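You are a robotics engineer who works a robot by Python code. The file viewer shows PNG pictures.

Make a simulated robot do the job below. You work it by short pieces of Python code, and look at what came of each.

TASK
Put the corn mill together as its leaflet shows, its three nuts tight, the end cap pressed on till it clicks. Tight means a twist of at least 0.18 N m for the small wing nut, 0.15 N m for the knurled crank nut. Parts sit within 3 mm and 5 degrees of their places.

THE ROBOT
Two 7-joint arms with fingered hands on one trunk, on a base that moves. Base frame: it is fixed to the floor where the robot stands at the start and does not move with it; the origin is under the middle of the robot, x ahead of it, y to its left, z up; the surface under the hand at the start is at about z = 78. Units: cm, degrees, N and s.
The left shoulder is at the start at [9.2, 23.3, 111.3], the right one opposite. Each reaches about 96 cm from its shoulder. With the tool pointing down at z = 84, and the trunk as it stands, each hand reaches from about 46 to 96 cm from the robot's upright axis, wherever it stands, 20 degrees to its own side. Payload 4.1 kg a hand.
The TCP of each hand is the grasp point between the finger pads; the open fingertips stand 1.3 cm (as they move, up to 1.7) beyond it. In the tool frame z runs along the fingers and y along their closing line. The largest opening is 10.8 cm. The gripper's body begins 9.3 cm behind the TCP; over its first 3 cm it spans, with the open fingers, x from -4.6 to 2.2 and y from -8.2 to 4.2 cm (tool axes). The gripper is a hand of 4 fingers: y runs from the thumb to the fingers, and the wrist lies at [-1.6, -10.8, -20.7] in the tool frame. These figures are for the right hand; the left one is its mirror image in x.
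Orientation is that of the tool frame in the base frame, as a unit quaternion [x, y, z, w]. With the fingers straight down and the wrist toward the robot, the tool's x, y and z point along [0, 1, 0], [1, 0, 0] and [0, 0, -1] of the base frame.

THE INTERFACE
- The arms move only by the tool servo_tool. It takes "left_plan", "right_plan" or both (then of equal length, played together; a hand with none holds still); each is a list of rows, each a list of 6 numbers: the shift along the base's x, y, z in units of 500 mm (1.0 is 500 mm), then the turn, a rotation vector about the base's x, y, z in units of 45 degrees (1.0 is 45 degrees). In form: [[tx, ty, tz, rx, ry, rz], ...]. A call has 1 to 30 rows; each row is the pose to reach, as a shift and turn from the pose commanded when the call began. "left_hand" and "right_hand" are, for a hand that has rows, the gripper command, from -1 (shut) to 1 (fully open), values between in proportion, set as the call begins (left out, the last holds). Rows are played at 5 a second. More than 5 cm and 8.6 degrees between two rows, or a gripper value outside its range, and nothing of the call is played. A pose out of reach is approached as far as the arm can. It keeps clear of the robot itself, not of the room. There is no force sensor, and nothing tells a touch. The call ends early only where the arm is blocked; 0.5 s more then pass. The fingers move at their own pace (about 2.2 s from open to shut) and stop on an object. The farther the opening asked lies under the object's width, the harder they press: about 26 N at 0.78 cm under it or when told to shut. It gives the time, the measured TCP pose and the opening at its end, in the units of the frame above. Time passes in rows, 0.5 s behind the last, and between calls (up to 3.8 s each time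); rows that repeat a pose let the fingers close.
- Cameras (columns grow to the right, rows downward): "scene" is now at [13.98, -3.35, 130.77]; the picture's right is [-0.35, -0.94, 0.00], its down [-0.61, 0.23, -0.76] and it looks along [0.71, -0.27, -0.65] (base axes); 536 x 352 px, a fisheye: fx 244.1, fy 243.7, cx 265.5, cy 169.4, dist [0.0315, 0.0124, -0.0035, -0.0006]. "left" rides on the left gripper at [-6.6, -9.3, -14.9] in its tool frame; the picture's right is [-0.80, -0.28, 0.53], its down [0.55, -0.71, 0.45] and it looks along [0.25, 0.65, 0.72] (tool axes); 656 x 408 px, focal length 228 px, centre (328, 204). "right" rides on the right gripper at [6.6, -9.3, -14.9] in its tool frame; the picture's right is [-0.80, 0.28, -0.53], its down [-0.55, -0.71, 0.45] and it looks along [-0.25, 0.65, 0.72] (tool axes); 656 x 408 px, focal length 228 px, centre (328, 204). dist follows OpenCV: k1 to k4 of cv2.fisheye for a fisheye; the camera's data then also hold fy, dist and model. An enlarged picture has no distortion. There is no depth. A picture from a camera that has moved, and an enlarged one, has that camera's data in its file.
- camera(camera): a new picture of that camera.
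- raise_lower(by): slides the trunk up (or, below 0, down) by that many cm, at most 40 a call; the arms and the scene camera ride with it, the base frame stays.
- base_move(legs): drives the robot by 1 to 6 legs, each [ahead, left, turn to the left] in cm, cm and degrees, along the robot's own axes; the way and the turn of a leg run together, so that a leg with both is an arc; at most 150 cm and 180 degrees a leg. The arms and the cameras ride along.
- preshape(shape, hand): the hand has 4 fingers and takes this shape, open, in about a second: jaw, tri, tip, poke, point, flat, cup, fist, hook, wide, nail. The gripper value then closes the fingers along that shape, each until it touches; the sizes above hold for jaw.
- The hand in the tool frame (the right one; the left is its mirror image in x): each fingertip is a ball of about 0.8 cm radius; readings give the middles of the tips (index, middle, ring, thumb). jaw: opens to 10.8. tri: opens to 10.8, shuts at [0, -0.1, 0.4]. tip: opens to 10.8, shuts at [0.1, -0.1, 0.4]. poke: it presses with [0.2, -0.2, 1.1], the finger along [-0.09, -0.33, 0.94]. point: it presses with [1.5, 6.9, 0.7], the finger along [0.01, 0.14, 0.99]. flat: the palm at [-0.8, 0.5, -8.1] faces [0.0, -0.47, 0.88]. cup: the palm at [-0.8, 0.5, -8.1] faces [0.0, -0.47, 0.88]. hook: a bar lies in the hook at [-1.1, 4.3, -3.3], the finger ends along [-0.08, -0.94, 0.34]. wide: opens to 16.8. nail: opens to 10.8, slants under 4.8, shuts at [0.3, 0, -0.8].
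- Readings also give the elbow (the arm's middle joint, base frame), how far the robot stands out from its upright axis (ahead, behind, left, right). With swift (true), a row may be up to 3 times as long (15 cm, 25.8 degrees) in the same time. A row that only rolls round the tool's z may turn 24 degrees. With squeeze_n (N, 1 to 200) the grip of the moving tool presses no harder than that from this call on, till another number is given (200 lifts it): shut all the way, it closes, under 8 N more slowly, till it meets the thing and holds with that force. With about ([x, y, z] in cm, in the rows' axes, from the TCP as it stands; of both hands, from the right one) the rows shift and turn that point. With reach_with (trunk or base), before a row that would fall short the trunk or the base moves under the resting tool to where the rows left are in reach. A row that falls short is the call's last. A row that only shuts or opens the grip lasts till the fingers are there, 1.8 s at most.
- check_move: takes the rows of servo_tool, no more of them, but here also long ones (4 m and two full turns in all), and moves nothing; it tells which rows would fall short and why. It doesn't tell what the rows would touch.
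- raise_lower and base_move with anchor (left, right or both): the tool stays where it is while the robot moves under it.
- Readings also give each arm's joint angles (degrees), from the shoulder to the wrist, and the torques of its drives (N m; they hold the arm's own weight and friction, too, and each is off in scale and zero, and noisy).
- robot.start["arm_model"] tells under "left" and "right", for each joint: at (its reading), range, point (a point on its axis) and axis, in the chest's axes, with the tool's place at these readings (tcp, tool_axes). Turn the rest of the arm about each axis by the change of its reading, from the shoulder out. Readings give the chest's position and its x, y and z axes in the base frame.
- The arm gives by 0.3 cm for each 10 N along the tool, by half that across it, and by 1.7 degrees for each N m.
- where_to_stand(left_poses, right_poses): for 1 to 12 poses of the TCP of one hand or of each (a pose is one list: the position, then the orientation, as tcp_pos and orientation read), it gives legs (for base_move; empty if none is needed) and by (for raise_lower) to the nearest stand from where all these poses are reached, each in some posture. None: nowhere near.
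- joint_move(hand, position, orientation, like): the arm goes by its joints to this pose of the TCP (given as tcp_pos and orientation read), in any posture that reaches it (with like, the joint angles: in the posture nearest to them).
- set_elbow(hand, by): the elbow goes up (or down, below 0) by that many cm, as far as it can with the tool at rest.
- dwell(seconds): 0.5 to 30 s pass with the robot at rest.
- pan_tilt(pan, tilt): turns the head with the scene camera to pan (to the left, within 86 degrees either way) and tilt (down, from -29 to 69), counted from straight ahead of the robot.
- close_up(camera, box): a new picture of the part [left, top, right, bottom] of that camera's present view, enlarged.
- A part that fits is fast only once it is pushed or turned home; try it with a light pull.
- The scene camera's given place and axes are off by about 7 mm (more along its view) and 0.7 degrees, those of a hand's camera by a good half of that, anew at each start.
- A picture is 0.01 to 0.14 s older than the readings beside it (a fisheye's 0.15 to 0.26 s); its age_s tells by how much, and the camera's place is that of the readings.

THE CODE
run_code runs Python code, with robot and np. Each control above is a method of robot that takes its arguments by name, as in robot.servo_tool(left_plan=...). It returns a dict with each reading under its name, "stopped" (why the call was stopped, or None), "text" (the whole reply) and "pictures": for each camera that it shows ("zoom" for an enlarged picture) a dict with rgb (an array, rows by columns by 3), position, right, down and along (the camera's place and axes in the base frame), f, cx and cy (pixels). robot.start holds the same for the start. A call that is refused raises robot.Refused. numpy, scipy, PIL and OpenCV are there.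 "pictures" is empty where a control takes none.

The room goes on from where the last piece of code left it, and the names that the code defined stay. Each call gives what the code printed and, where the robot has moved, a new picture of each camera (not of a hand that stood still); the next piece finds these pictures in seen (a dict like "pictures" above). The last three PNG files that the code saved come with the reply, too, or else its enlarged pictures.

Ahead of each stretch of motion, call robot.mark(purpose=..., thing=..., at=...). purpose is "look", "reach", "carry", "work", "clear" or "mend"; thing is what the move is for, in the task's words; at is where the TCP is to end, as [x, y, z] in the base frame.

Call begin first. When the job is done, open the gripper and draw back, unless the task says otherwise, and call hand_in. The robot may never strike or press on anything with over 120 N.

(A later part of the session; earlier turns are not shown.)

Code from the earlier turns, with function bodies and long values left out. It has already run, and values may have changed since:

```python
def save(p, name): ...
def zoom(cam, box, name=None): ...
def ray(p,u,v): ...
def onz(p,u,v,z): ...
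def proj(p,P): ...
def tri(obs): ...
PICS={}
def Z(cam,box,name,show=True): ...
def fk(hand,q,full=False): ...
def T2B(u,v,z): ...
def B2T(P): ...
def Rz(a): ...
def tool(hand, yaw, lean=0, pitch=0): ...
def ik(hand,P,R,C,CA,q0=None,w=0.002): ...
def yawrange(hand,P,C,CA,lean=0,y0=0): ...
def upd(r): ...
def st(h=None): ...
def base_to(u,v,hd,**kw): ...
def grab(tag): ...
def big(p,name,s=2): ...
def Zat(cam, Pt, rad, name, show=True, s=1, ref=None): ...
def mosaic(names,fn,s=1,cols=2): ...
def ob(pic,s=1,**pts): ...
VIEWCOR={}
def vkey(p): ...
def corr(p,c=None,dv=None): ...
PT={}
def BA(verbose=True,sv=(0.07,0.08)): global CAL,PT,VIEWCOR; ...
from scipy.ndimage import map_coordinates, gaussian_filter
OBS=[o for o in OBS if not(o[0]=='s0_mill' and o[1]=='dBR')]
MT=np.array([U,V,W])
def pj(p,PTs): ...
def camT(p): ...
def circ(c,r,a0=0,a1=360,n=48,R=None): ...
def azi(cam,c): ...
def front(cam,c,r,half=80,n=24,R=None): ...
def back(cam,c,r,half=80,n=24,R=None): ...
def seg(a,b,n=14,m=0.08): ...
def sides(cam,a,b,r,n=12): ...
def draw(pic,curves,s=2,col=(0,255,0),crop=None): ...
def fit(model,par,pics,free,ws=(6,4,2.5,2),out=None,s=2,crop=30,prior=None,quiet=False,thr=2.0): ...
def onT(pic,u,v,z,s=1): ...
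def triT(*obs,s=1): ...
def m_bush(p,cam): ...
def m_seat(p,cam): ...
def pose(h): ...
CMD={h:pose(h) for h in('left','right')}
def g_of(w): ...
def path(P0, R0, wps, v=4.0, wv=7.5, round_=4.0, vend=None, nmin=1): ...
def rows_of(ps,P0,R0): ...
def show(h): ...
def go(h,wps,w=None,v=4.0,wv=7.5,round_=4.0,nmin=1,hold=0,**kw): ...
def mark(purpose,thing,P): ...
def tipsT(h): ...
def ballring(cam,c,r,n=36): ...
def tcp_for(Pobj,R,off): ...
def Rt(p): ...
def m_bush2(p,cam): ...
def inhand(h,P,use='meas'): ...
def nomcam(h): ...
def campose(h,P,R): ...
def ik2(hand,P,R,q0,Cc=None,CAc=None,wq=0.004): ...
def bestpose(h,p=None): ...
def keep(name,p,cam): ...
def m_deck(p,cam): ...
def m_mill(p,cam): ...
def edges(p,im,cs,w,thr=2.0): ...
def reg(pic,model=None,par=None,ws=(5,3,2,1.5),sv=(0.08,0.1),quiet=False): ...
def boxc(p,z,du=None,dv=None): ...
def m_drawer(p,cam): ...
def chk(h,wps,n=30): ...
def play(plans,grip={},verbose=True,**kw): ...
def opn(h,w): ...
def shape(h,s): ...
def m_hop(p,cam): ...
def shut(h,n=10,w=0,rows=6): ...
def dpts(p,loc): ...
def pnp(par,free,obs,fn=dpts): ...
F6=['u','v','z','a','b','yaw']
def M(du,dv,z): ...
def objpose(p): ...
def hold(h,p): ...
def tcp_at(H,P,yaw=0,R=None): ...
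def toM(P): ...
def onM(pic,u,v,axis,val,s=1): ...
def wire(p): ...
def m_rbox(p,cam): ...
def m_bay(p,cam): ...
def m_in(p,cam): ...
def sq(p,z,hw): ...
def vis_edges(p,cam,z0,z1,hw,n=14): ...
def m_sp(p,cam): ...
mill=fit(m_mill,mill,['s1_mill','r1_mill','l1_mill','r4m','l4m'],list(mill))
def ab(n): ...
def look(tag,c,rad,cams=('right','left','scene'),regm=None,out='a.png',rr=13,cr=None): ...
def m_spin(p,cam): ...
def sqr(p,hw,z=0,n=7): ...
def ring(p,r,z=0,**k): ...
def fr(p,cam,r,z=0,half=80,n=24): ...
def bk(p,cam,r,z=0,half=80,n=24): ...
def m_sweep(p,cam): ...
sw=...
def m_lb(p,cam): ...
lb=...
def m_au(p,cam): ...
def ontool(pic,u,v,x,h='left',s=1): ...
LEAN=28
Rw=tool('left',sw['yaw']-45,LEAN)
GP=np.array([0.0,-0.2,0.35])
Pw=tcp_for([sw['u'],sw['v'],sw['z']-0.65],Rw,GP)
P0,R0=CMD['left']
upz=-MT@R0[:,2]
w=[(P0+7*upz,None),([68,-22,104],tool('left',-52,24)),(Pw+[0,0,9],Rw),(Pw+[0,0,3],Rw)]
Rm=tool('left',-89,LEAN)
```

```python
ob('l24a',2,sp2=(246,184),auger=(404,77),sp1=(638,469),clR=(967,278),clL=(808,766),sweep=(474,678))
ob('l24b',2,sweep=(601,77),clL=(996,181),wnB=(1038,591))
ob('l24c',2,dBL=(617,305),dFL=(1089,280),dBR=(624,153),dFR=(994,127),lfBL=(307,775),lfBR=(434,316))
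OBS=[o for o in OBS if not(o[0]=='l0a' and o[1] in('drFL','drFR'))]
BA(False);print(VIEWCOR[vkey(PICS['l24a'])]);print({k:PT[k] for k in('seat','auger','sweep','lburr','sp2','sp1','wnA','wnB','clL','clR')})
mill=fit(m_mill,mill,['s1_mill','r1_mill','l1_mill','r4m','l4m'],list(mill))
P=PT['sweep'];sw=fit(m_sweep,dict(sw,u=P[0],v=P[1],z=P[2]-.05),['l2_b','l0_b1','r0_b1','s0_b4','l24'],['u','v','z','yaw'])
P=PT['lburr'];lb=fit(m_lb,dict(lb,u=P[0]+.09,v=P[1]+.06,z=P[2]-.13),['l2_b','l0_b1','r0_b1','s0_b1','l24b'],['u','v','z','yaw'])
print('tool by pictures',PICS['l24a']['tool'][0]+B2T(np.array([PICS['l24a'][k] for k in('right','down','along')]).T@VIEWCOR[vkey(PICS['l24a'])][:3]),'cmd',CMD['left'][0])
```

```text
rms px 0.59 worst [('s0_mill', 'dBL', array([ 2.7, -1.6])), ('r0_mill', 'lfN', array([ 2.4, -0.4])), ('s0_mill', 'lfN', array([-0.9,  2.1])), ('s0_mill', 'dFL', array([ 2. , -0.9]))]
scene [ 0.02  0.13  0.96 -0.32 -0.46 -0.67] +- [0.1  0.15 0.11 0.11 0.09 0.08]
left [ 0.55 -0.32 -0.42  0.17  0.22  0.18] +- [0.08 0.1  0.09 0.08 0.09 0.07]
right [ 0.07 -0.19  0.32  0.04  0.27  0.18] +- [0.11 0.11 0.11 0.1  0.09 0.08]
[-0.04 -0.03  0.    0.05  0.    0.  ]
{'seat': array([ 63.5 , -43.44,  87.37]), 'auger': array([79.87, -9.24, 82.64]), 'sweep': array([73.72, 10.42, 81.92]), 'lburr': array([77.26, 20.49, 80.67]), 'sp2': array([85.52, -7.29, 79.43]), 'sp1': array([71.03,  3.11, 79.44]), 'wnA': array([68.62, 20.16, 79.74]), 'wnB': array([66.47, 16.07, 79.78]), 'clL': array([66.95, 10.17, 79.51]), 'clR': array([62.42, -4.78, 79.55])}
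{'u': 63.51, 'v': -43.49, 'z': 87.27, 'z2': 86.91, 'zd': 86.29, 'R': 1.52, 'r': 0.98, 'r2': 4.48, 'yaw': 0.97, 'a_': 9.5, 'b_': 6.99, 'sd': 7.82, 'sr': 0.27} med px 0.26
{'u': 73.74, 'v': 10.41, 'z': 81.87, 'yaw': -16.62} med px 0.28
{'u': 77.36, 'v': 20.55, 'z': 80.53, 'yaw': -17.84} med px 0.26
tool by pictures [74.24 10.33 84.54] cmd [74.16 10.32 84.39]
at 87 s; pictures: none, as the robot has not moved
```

```python
CMD['left']=(CMD['left'][0]+[0.03,-0.01,0.15],CMD['left'][1])
Pw=tcp_for([sw['u'],sw['v'],sw['z']-0.7],Rw,[0.08,-0.1,0.38])
mark('reach','sweeper',Pw)
go('left',[(Pw,Rw)],v=1.5)
shut('left',10,rows=5)
mark('carry','sweeper',M(0,0,108))
go('left',[(Pw+[0,0,6],Rw)],v=2.5)
c=[sw['u'],sw['v'],sw['z']+6]
Zat('left',c,5,'l25',False);Zat('right',c,6,'r25',False);Zat('scene',c,6,'s25',False)
sw2=fit(m_sweep,dict(sw,z=sw['z']+6,a=0,b=0),['l25','s25','r25'],F6,ws=(16,10,6,4,2),out='a.png',s=1,crop=100)
```

```text
left t 88.5 T [73.85 10.34 81.46] err [-0.03 -0.03 -0.08] [ 0.25  0.04 -0.22] w 4.37 tips [[0.03, 2.93, 0.5], [0.96, -0.38, -5.14], [2.74, -0.75, -5.99], [0.23, -2.98, 0.27]] q [43.7, 73.2, -43.1, 93.9, 120.3, -63.4, -20.1]
left t 91.0 T [73.85 10.38 81.47] err [-0.03 -0.   -0.07] [ 0.13  0.11 -0.09] w 2.05 tips [[0.02, 1.55, 0.36], [0.87, -0.17, -6.26], [2.62, -0.42, -7.06], [0.1, -2.11, 0.26]] q [43.7, 73.3, -43.1, 93.9, 120.2, -63.3, -20.1]
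left t 92.5 T [73.77 10.32 87.67] err [-0.11 -0.06  0.13] [ 0.13  0.11 -0.09] w 2.05 tips [[0.02, 1.55, 0.36], [0.87, -0.17, -6.26], [2.62, -0.42, -7.06], [0.1, -2.11, 0.26]] q [47.8, 76.6, -41.9, 95.9, 122.9, -66.3, -16.2]
{'u': 73.58, 'v': 10.46, 'z': 87.99, 'a': -0.37, 'b': -0.26, 'yaw': -16.43} med px 0.65
at 92 s; pictures: scene, left, a.png
```

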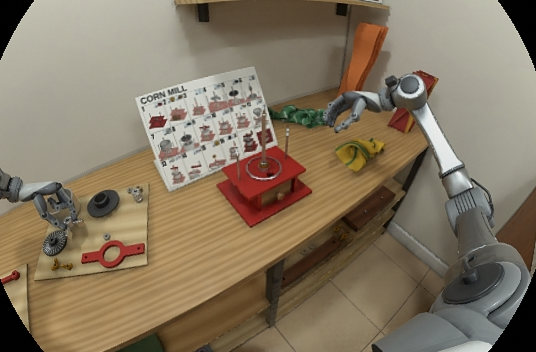

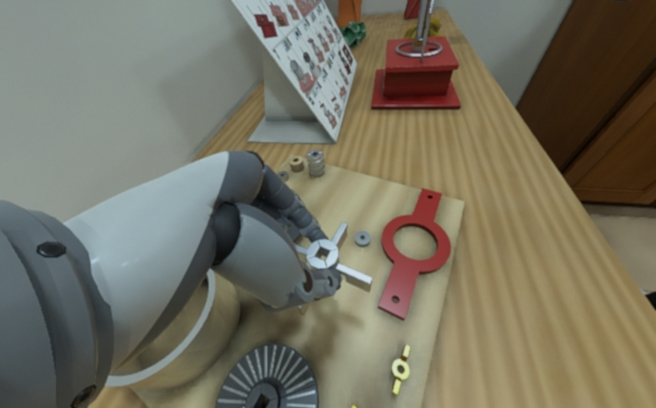

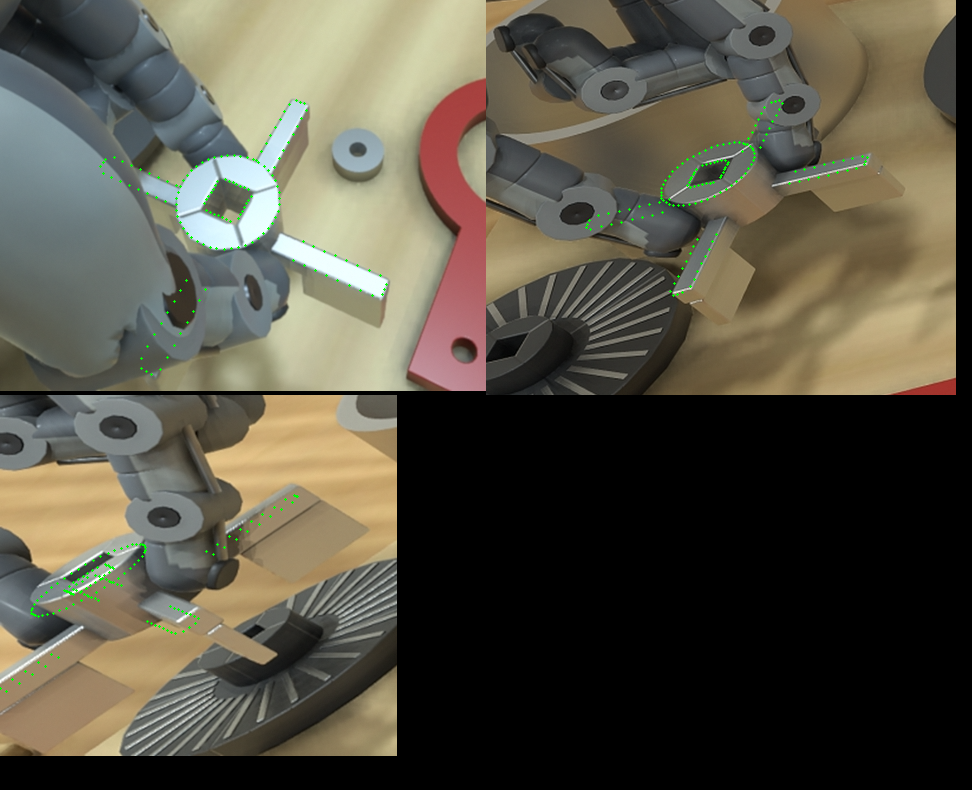

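```python
Hw=hold('left',dict(sw2,z=88.0,a=0,b=0))
AX=np.array([63.52,-43.49])
Pa,Ra=tcp_at(Hw,[*AX,108.2],-44)
w=[(Pw+[-1,-2,13],None),([67,-24,110],tool('left',-80,LEAN)),(Pa+[0,0,2.3],Ra),(Pa,Ra)]
chk('left',w+[(Pa-[0,0,17.7],Ra)])
mark('carry','sweeper',Pa)
go('left',w,v=3.6,round_=1.6)
n=look('26',[*AX,106],4.5)
```

```text
10 rows: every row is in reach
left t 97.9 T [ 63.69 -43.63 107.7 ] err [-0.06  0.07 -0.04] [-0.12  0.08  0.28] w 2.17 tips [[-0.07, 1.58, 0.42], [0.89, -0.27, -6.08], [2.69, -0.52, -6.91], [0.12, -2.18, 0.31]] q [97.1, 13.8, -49.2, 55.3, 112.5, -78.8, -1.4]
r26 [ 0.18  0.02  0.05  0.06  0.01 -0.  ] l26 [-0.16 -0.05 -0.01  0.02  0.2   0.01] s26 [-0.28  0.06 -0.03  0.02  0.15  0.05]
at 98 s; pictures: scene, left, a.png
```

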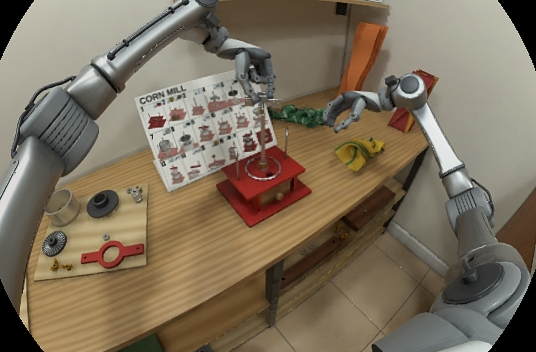

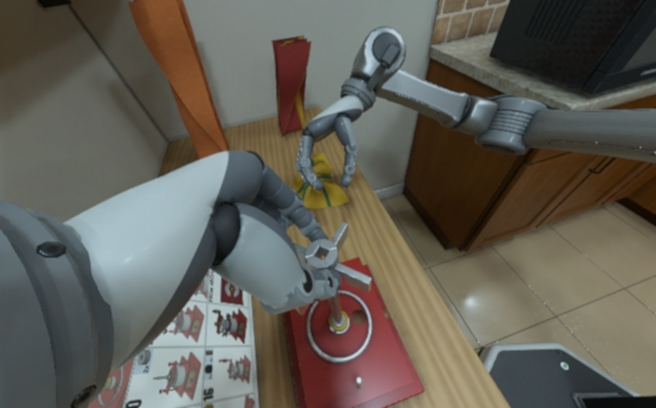

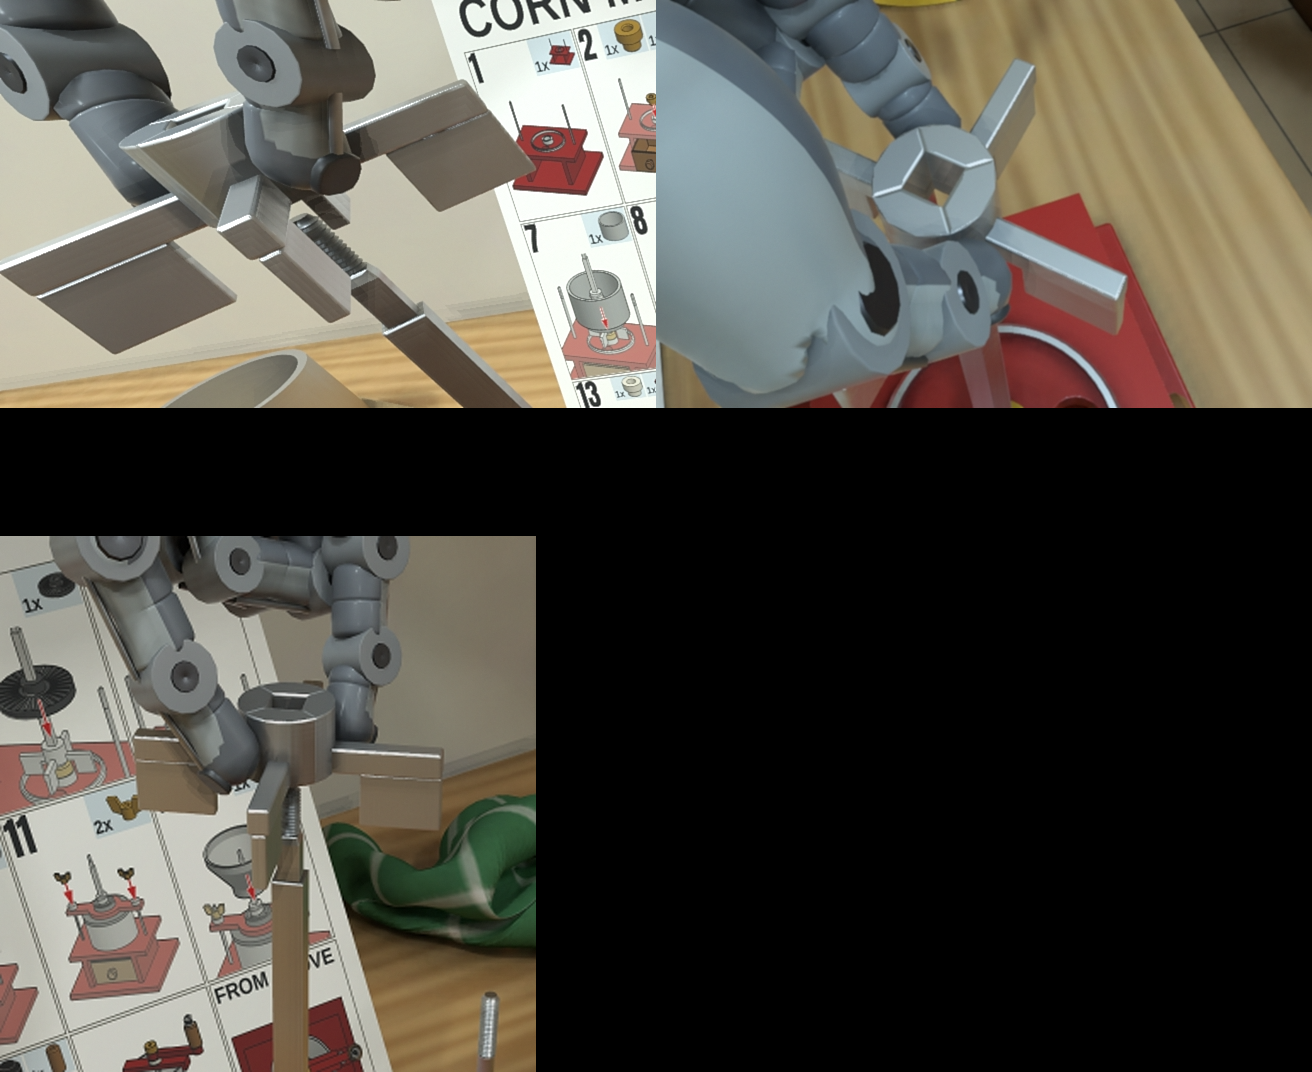

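```python
def m_top(p,cam):
    # spindle top, origin at the main shoulder
    o=[]
    for hw,z0,z1,n in((.45,-p.get('len',4.5),-.1,16),(p['h2'],.12,p['z2']-.1,6)):
        K=[[i*hw,j*hw] for i,j in((-1,1),(-1,-1),(1,-1),(1,1))];A=dpts(p,[k+[z0] for k in K]);B=dpts(p,[k+[z1] for k in K]);c=A.mean(0)
        far=p['_c'].setdefault(tuple(cam.round(1)),np.argmax(((A-c)[:,:2]*(c-cam)[:2]).sum(1)));o+=[seg(A[i],B[i],n) for i in range(4) if i!=far]
        if hw==.45:
            T=dpts(p,[k+[-.02] for k in K]);nr=(far+2)%4;o+=[seg(T[nr],T[(nr+1)%4],5,.2),seg(T[nr],T[(nr-1)%4],5,.2)]
    if p.get('thread',1): o+=sides(cam,dpts(p,[[0,0,p['z2']+.15]])[0],dpts(p,[[0,0,2.75]])[0],p['rt'],6)
    return o
c=triT(('r26',412,318),('s26',291,881-536))[0];print(c)
top=fit(m_top,dict(u=AX[0],v=AX[1],z=102.85,a=0,b=0,yaw=-44,h2=.32,z2=1.3,rt=.28,_c={}),['r26','s26'],F6+['h2','z2','rt'],ws=(8,5,3,2),out='b.png',s=2,crop=40)
def m_sw2(p,cam):
    cl=Rt(p).T@(cam-[p['u'],p['v'],p['z']]);cl=p['_c'].setdefault(tuple(cam.round(1)),cl);o=[]
    if cl[2]/np.linalg.norm(cl)>.3: o+=[ring(p,1.3)]+sqr(p,.48)
    else: o+=[fr(p,cam,1.3,0,70)]
    L=4.17
    for k in range(4):
        c=Rz(90*k).T@cl;f=lambda a,b,n:dpts(p,seg(a,b,n)@Rz(90*k).T);s=np.sign(c[1]);h=np.hypot(c[0],c[1])
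        if c[2]/np.linalg.norm(c)>.7:
            o+=[f([1.7,j*.27,-1.13],[L,j*.27,-1.13],8) for j in(1,-1)]
        elif abs(c[1])/h>.7:
            o+=[f([2,-s*.27,-1.13],[L,-s*.27,-1.13],8),f([p['ri'],s*.2,-p['H']],[L,s*.2,-p['H']],10),f([L,s*.2*np.sign(c[0])*-1,-2],[L,s*.2*np.sign(c[0])*-1,-p['H']],6),f([p['ri'],s*.2*np.sign(c[0]),-2],[p['ri'],s*.2*np.sign(c[0]),-p['H']],6)]
    return o
w0=pnp(dict(u=AX[0],v=AX[1],z=108.2,a=0,b=0,yaw=-44),F6,[('r26',[4.17,0,-1.13],(468,80),1),('r26',[4.17,0,-3.4],(535,171),1),('r26',[-4.17,0,-3.4],(114,353),1),('s26',[0,-4.17,-1.13],(443,750-536),1),('s26',[0,-4.17,-3.4],(439,830-536),1),('s26',[0,4.17,-1.13],(134,730-536),1),('s26',[0,4.17,-3.4],(139,809-536),1),('s26',[0,0,0],(287,702-536),1)])
w1=fit(m_sw2,dict(w0,ri=2.1,H=3.4,_c={}),['r26','s26'],F6+['ri','H'],ws=(8,5,3,2),out='a.png',s=2,crop=30)
```

```text
[ 63.61 -43.54 103.  ]
{'u': 63.42, 'v': -43.5, 'z': 103.14, 'a': 0.33, 'b': 0.32, 'yaw': -34.07, 'h2': 0.29, 'z2': -17.91, 'rt': 0.3} med px 0.29
{'u': 63.7, 'v': -43.53, 'z': 108.22, 'a': 1.13, 'b': 0.98, 'yaw': -42.58} res [-2.3  1.5  2.1  1.5  0.6  1.4 -0.2 -0.4 -0.6 -0.4  0.3 -0.4 -1.  -0.1  0.5 -3.8]
{'u': 63.69, 'v': -43.5, 'z': 108.13, 'a': 0.06, 'b': 0.91, 'yaw': -43.87, 'ri': 2.01, 'H': 3.24} med px 0.43
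at 98 s; pictures: b.png
```

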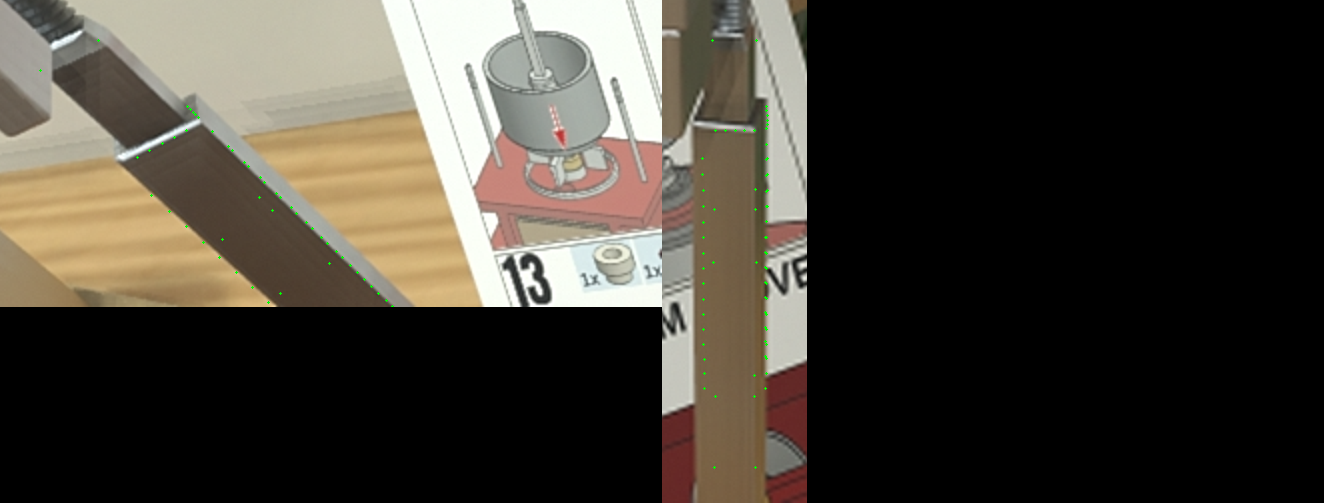

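```python
def corner_order(pic,yaw):
    cam=camT(corr(pic));K=np.array([[i*.45,j*.45,0] for i,j in((-1,1),(-1,-1),(1,-1),(1,1))]);d=(K@Rz(yaw).T)@(cam-[*AX,103]);n=np.argmax(d);return K[(n-1)%4],K[n],K[(n+1)%4]
a=corner_order('r26',-44);b=corner_order('s26',-44)
t0=pnp(dict(u=AX[0],v=AX[1],z=103,a=0,b=0,yaw=-44),['u','v','z','yaw'],[('r26',a[0],(384,334),1),('r26',a[1],(423,312),1),('r26',a[2],(420,301),1),('s26',b[0],(273,344),1),('s26',b[1],(303,347),1),('s26',b[2],(309,332),1)])
top=fit(m_top,dict(t0,h2=.32,z2=1.3,rt=.29,_c={}),['r26','s26'],F6+['h2'],ws=(3,2,1.5),out='b.png',s=3,crop=40)
mosaic([draw(n,m_sw2(w1,camT(corr(n))),2,crop=30) for n in('r26','s26')],'c.png',cols=1)
```

```text
{'u': 63.53, 'v': -43.49, 'z': 103.19, 'yaw': -42.2} res [-1.6 -0.8  1.2  0.4  0.4 -0.9 -0.7  1.1  1.4  0.3 -0.4  0.1]
{'u': 63.53, 'v': -43.49, 'z': 103.19, 'a': 0.21, 'b': -0.04, 'yaw': -45.3, 'h2': 0.31} med px 0.18
at 98 s; pictures: b.png, c.png
```

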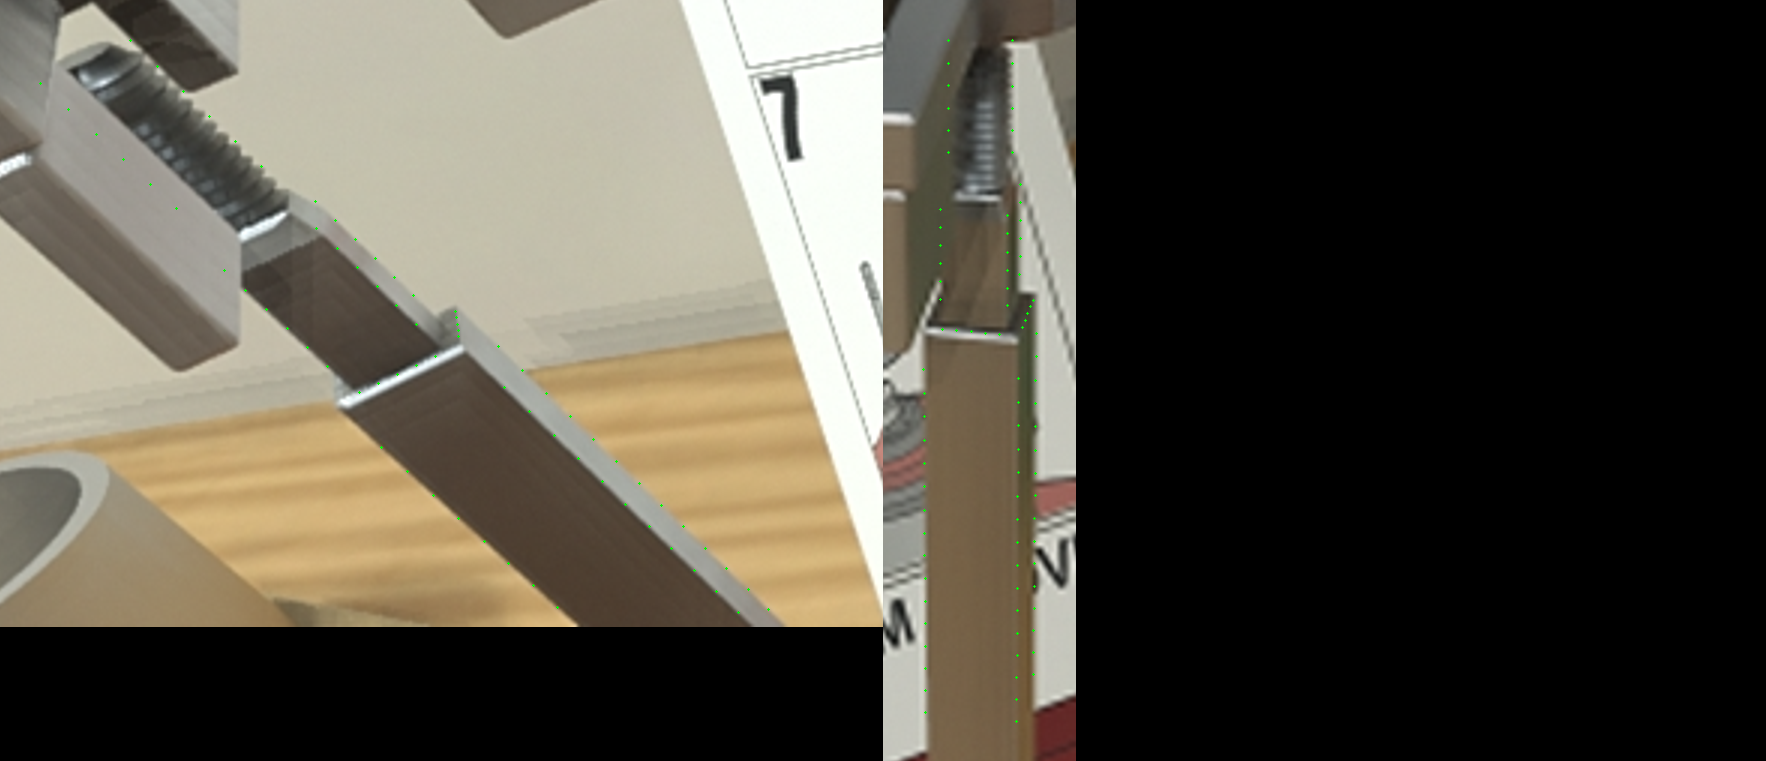

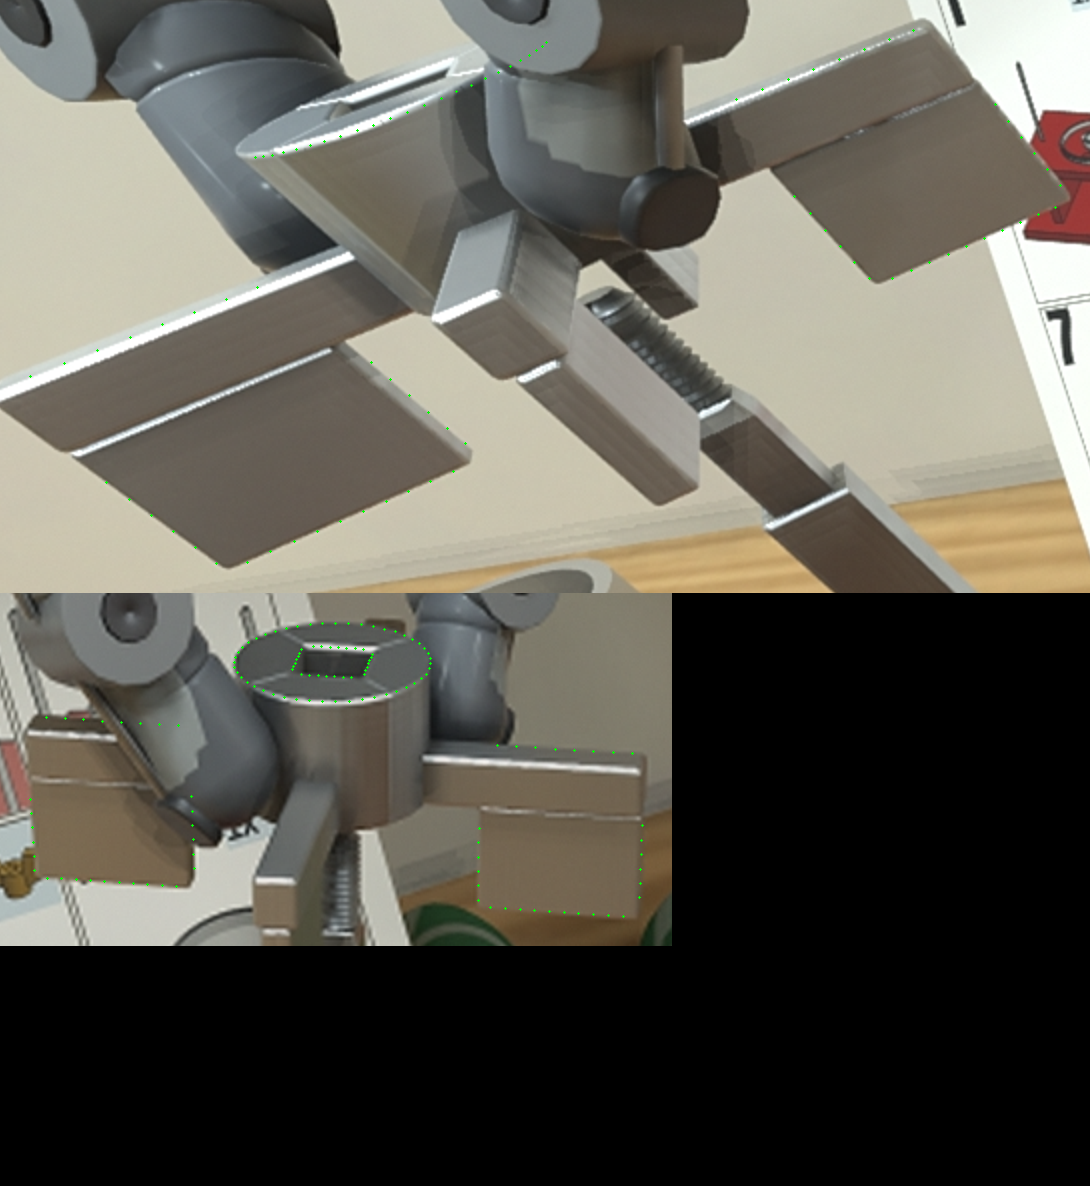

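```python
Hw=hold('left',w1)
Pa,Ra=tcp_at(Hw,[top['u'],top['v'],108.05],-44.5);Pb_,_=tcp_at(Hw,[top['u'],top['v'],105.4],-44.5)
mark('carry','sweeper',Pb_)
go('left',[(Pa,Ra),(Pb_,Ra)],v=.7,round_=.05)
n=look('27',[*AX,103.5],4.8,('right','scene'),out=None)
top=fit(m_top,dict(top,thread=0,len=6,_c={}),n,F6,ws=(6,3,2,1.5),out='b.png',s=2,crop=40)
w2=fit(m_sw2,dict(w1,u=top['u'],v=top['v'],z=105.4,a=0,b=0,_c={}),n,F6,ws=(8,5,3,2),out='a.png',s=1,crop=60)
```

```text
left t 99.6 T [ 63.63 -43.78 104.89] err [ 0.05 -0.09 -0.12] [0.14 0.46 0.28] w 2.09 tips [[-0.07, 1.58, 0.42], [0.89, -0.27, -6.08], [2.69, -0.52, -6.91], [0.12, -2.18, 0.31]] q [94.9, 14.1, -51.3, 57.9, 112.0, -76.5, -2.1]
r27 [ 0.16  0.01  0.03  0.06  0.05 -0.02] s27 [-0.26  0.05 -0.04  0.02  0.1   0.02] 
{'u': 63.52, 'v': -43.49, 'z': 103.2, 'a': 0.04, 'b': 0.01, 'yaw': -45.04} med px 0.19
{'u': 63.63, 'v': -43.47, 'z': 105.39, 'a': 0.54, 'b': -0.42, 'yaw': -43.8} med px 0.59
at 100 s; pictures: scene, left, b.png, a.png
```

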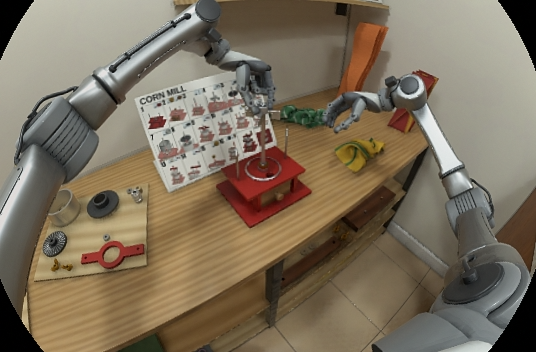

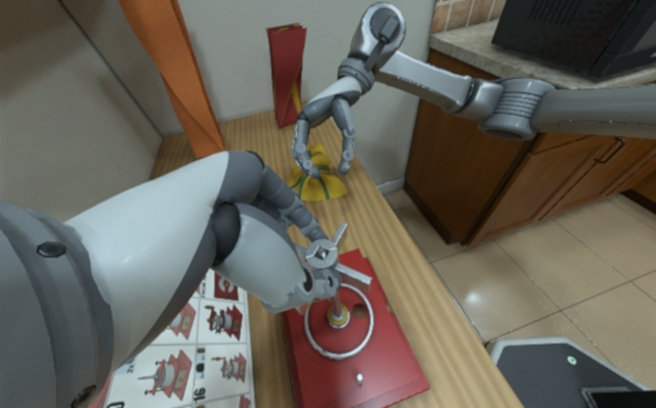

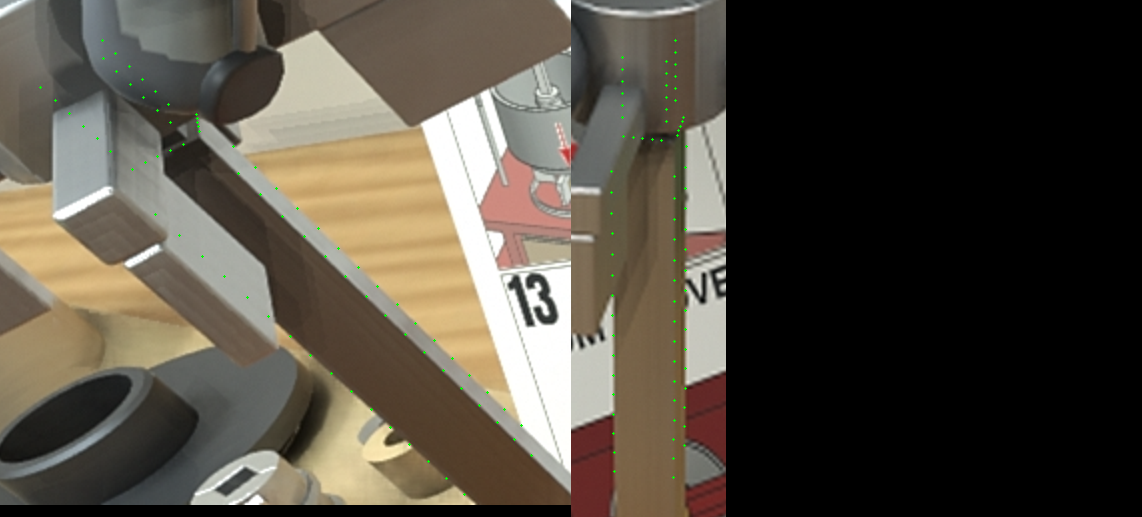

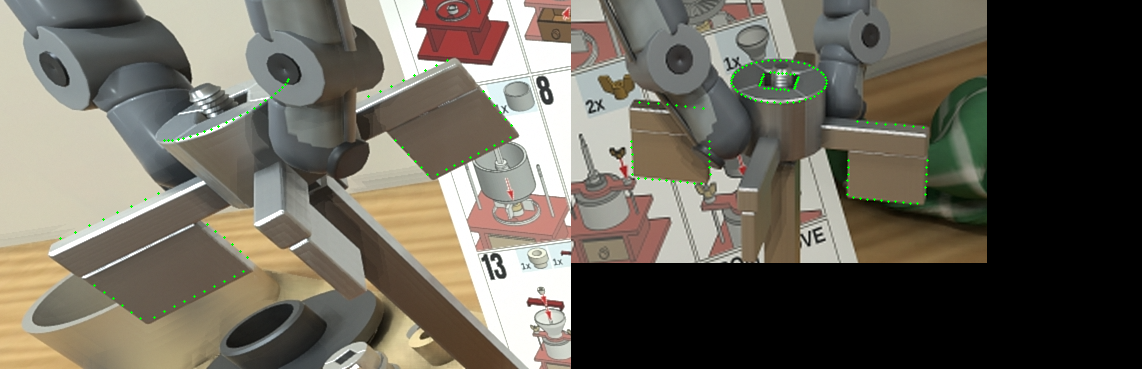

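```python
def score(model,par,pics,w=1.5):
    s=0;N=0
    for n in pics:
        p=corr(n);im=gaussian_filter(p['rgb'].astype(float),(.8,.8,0));cs=model(par,camT(p));E,Nn,ok=edges(p,im,cs,w);d=((pj(p,np.vstack(cs))-E)*Nn).sum(1)
        s+=(ok*np.exp(-.5*(d/.7)**2)).sum();N+=len(ok)
    return s/N
def mfit(model,par,pics,free,sd=.12,n=8,out=None,s=1,crop=40,ws=(6,4,2.5,1.5),**kw):
    rng=np.random.default_rng(0);best=[]
    for i in range(n):
        p=dict(par)
        if i:
            for k in free:
                if k in'uvz': p[k]+=rng.normal()*sd
                elif k in('a','b','yaw'): p[k]+=rng.normal()*sd*8
        p=fit(model,p,pics,free,ws=ws,quiet=True,**kw);best.append((score(model,p,pics),p))
    best.sort(key=lambda x:-x[0]);p=best[0][1]
    print({k:round(p[k],2) for k in free},'scores',[round(float(b[0]),2) for b in best[:4]])
    if out: mosaic([draw(n_,model(p,camT(corr(n_))),s,crop=crop) for n_ in pics],out,cols=2 if len(pics)<5 else 3)
    return p
w2=mfit(m_sw2,dict(w2,_c={}),n,F6,out='a.png',s=2,crop=20)
```

```text
{'u': 63.63, 'v': -43.47, 'z': 105.4, 'a': 0.54, 'b': -0.3, 'yaw': -44.36} scores [0.54, 0.53, 0.52, 0.52]
at 100 s; pictures: a.png
```

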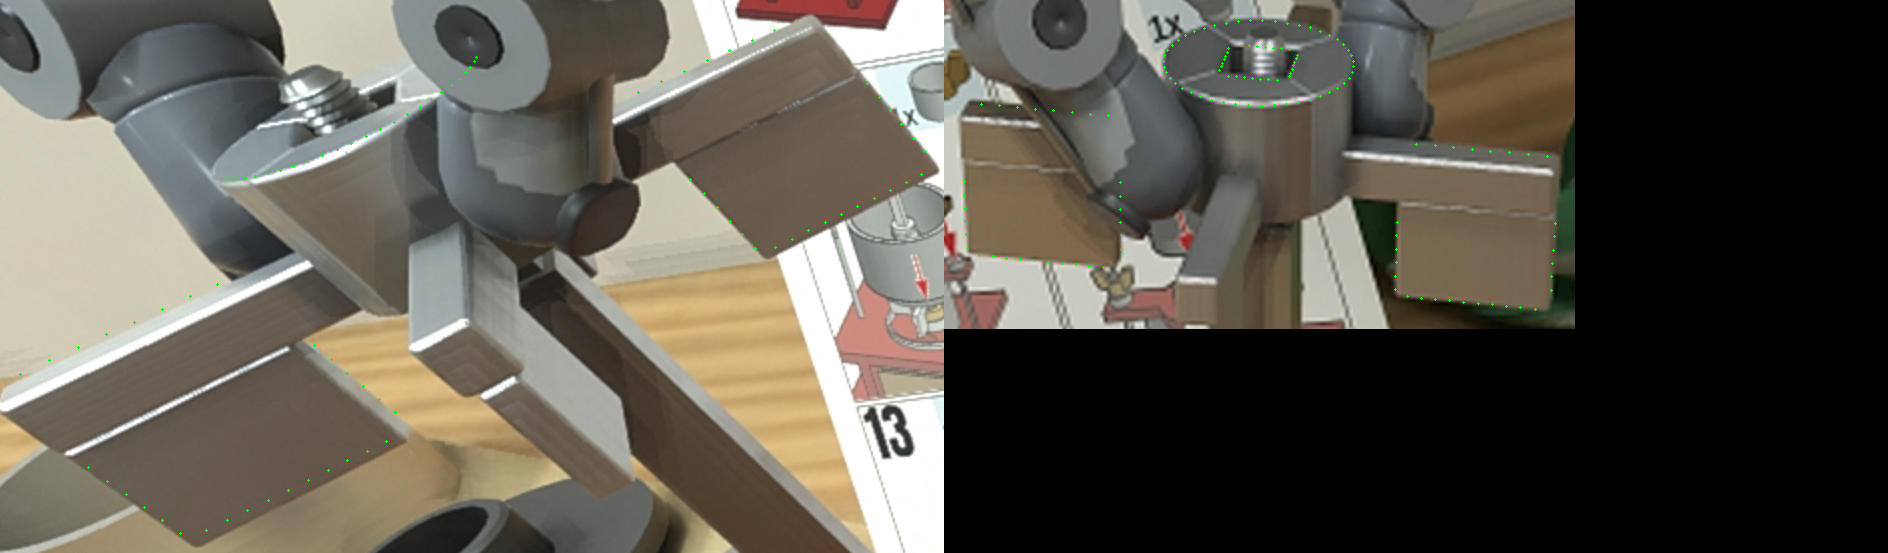

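```python
def dzw(model):
    return lambda p,cam: model(dict(p,z=p['z']+(p['dz'] if (cam[1]<-55 and cam[0]>35) else 0)),cam)
w2=mfit(dzw(m_sw2),dict(w2,dz=-.1,_c={}),n,F6+['dz'],out='a.png',s=2,crop=20,n=5)
top=mfit(dzw(m_top),dict(top,dz=0,_c={}),n,F6+['dz'],n=3,sd=.04)
print('hole bottom - shoulder',dpts(w2,[[0,0,-1.9]])[0]-[top['u'],top['v'],top['z']])
```

```text
{'u': 63.62, 'v': -43.44, 'z': 105.43, 'a': 0.02, 'b': -0.32, 'yaw': -44.43, 'dz': -0.12} scores [0.61, 0.61, 0.61, 0.61]
{'u': 63.52, 'v': -43.49, 'z': 103.3, 'a': 0.01, 'b': -0.02, 'yaw': -45.06, 'dz': -0.1} scores [0.57, 0.56, 0.56]
hole bottom - shoulder [0.11 0.04 0.23]
at 100 s; pictures: a.png
```

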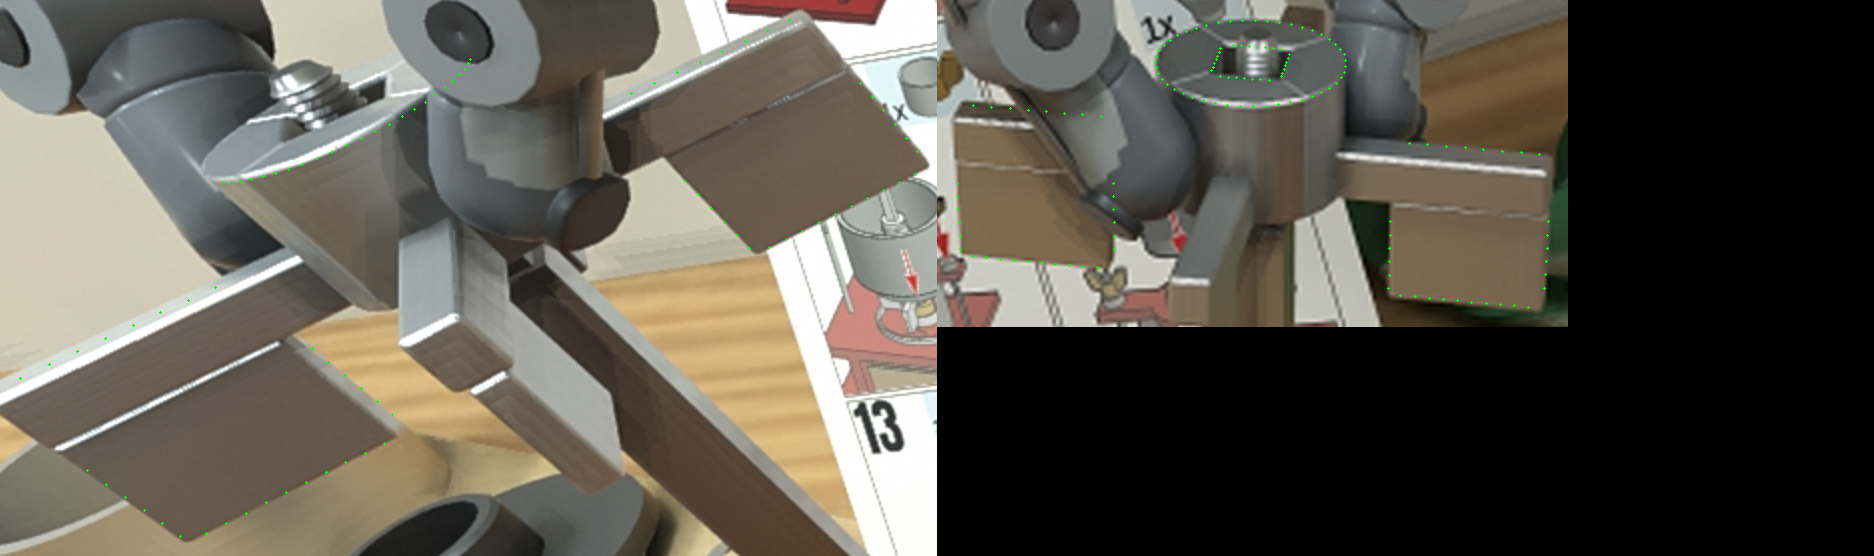

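```python
P0,R0=CMD['left'];d=np.array([-.115,-.045,0])
play({'left':[(P0+d,R0),(P0+d-[0,0,.1],R0),(P0+d-[0,0,.3],R0),(P0+d-[0,0,.5],R0),(P0+d-[0,0,.7],R0)]})
n=look('28',[*AX,103.5],4.8,('right','scene'),out=None)
top=mfit(dzw(m_top),dict(top,_c={}),n,F6+['dz'],n=2,sd=.04)
w3=mfit(dzw(m_sw2),dict(w2,u=top['u'],v=top['v'],z=104.8,_c={}),n,F6+['dz'],out='a.png',s=1,crop=60,n=6,sd=.15)
print('hole bottom - shoulder',dpts(w3,[[0,0,-1.9]])[0]-[top['u'],top['v'],top['z']])
```

```text
left t 101.1 T [ 63.5  -43.69 104.36] err [0.03 0.05 0.05] [0.14 0.35 0.17] w 2.09 tips [[-0.07, 1.58, 0.42], [0.89, -0.27, -6.08], [2.69, -0.52, -6.91], [0.12, -2.18, 0.31]] q [94.3, 14.1, -51.6, 58.7, 111.6, -76.0, -1.9]
r28 [ 0.17  0.03  0.05  0.07  0.03 -0.03] s28 [-0.19  0.05 -0.05  0.02  0.06  0.03] 
{'u': 63.52, 'v': -43.47, 'z': 103.29, 'a': -0.3, 'b': 0.1, 'yaw': -45.08, 'dz': -0.15} scores [0.49, 0.49]
{'u': 63.44, 'v': -43.52, 'z': 104.8, 'a': 0.05, 'b': -0.67, 'yaw': -44.49, 'dz': -0.1} scores [0.62, 0.62, 0.59, 0.42]
hole bottom - shoulder [-0.05 -0.04 -0.38]
at 101 s; pictures: scene, left, a.png
```

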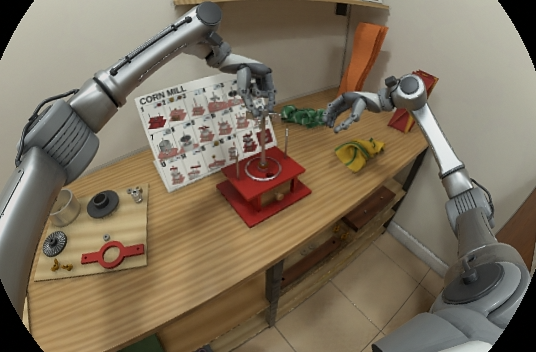

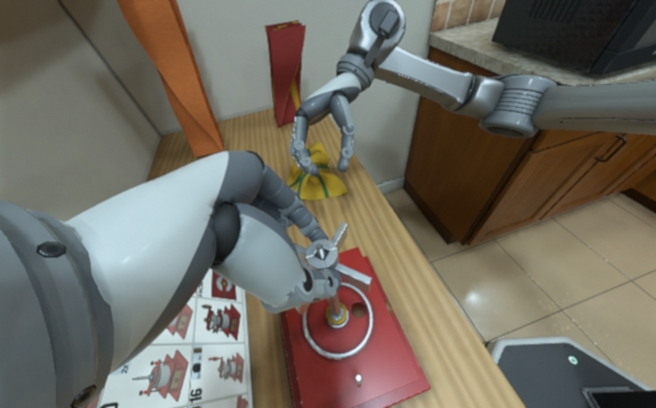

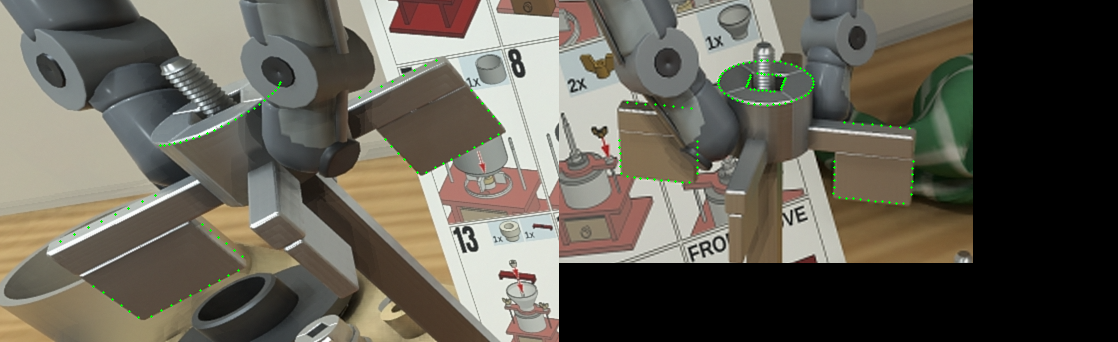

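```python
P0,R0=CMD['left']
go('left',[(P0+[.04,.02,-2],R0)],v=.9)
n=look('29',[*AX,101.5],4.8,('right','scene'),out=None)
w4=mfit(dzw(m_sw2),dict(w3,u=top['u'],v=top['v'],z=102.8,_c={}),n,F6+['dz'],out='a.png',s=1,crop=90,n=4,sd=.15)
```

```text
left t 102.6 T [ 63.56 -43.68 102.36] err [0.05 0.03 0.05] [0.14 0.35 0.17] w 2.09 tips [[-0.07, 1.58, 0.42], [0.89, -0.27, -6.08], [2.69, -0.52, -6.91], [0.12, -2.18, 0.31]] q [92.4, 14.0, -52.1, 60.0, 110.6, -74.8, -2.1]
r29 [ 0.16  0.03  0.04  0.07  0.04 -0.02] s29 [-0.22  0.05 -0.04  0.02  0.08  0.02] 
{'u': 63.48, 'v': -43.52, 'z': 102.81, 'a': 0.35, 'b': -0.39, 'yaw': -44.49, 'dz': -0.02} scores [0.52, 0.51, 0.37, 0.28]
at 103 s; pictures: scene, left, a.png
```

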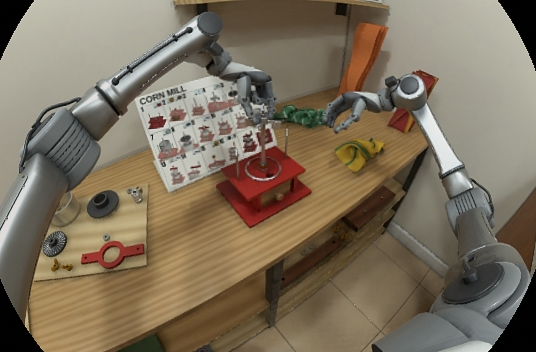

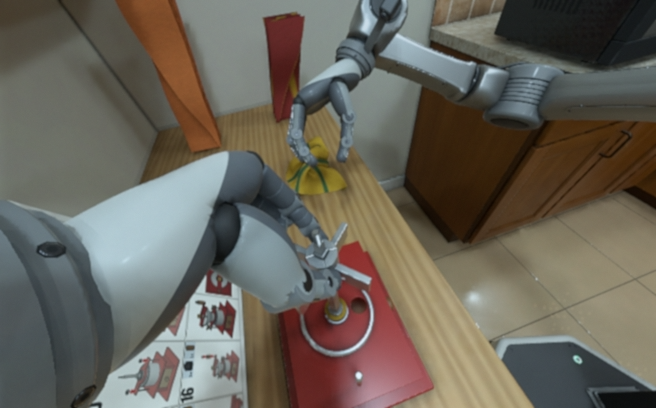

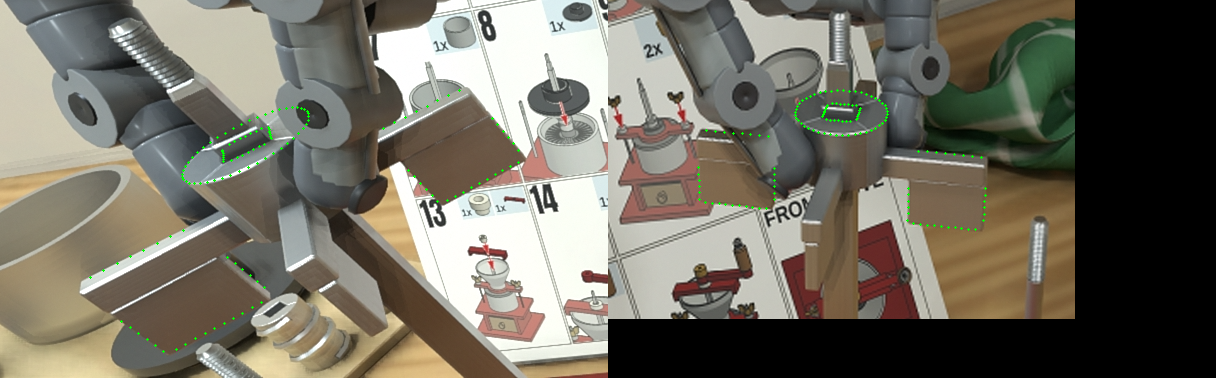

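```python
P0,R0=CMD['left'];Pe=P0+[.03,.02,-12.15]
mark('carry','sweeper',Pe)
go('left',[(Pe,R0)],v=2.0)
n=look('30',[*AX,89.5],5.5,('right','scene'),out=None)
w5=mfit(dzw(m_sw2),dict(w4,u=top['u'],v=top['v'],z=90.65,dz=0,_c={}),n,F6+['dz'],out='a.png',s=1,crop=90,n=4,sd=.15)
```

```text
left t 104.8 T [ 63.55 -43.71  90.06] err [ 0.01 -0.01 -0.1 ] [-0.01 -0.05  0.22] w 2.13 tips [[0.02, 1.51, 0.44], [0.89, -0.27, -6.08], [2.69, -0.52, -6.91], [0.12, -2.18, 0.31]] q [82.1, 11.9, -56.3, 62.4, 105.2, -68.0, -6.7]
r30 [ 0.16  0.01  0.05  0.04  0.05 -0.03] s30 [-0.23  0.02 -0.01  0.    0.08  0.02] 
{'u': 63.56, 'v': -43.46, 'z': 90.5, 'a': 0.36, 'b': 0.32, 'yaw': -45.64, 'dz': -0.01} scores [0.55, 0.53, 0.53, 0.29]
at 105 s; pictures: scene, left, a.png
```

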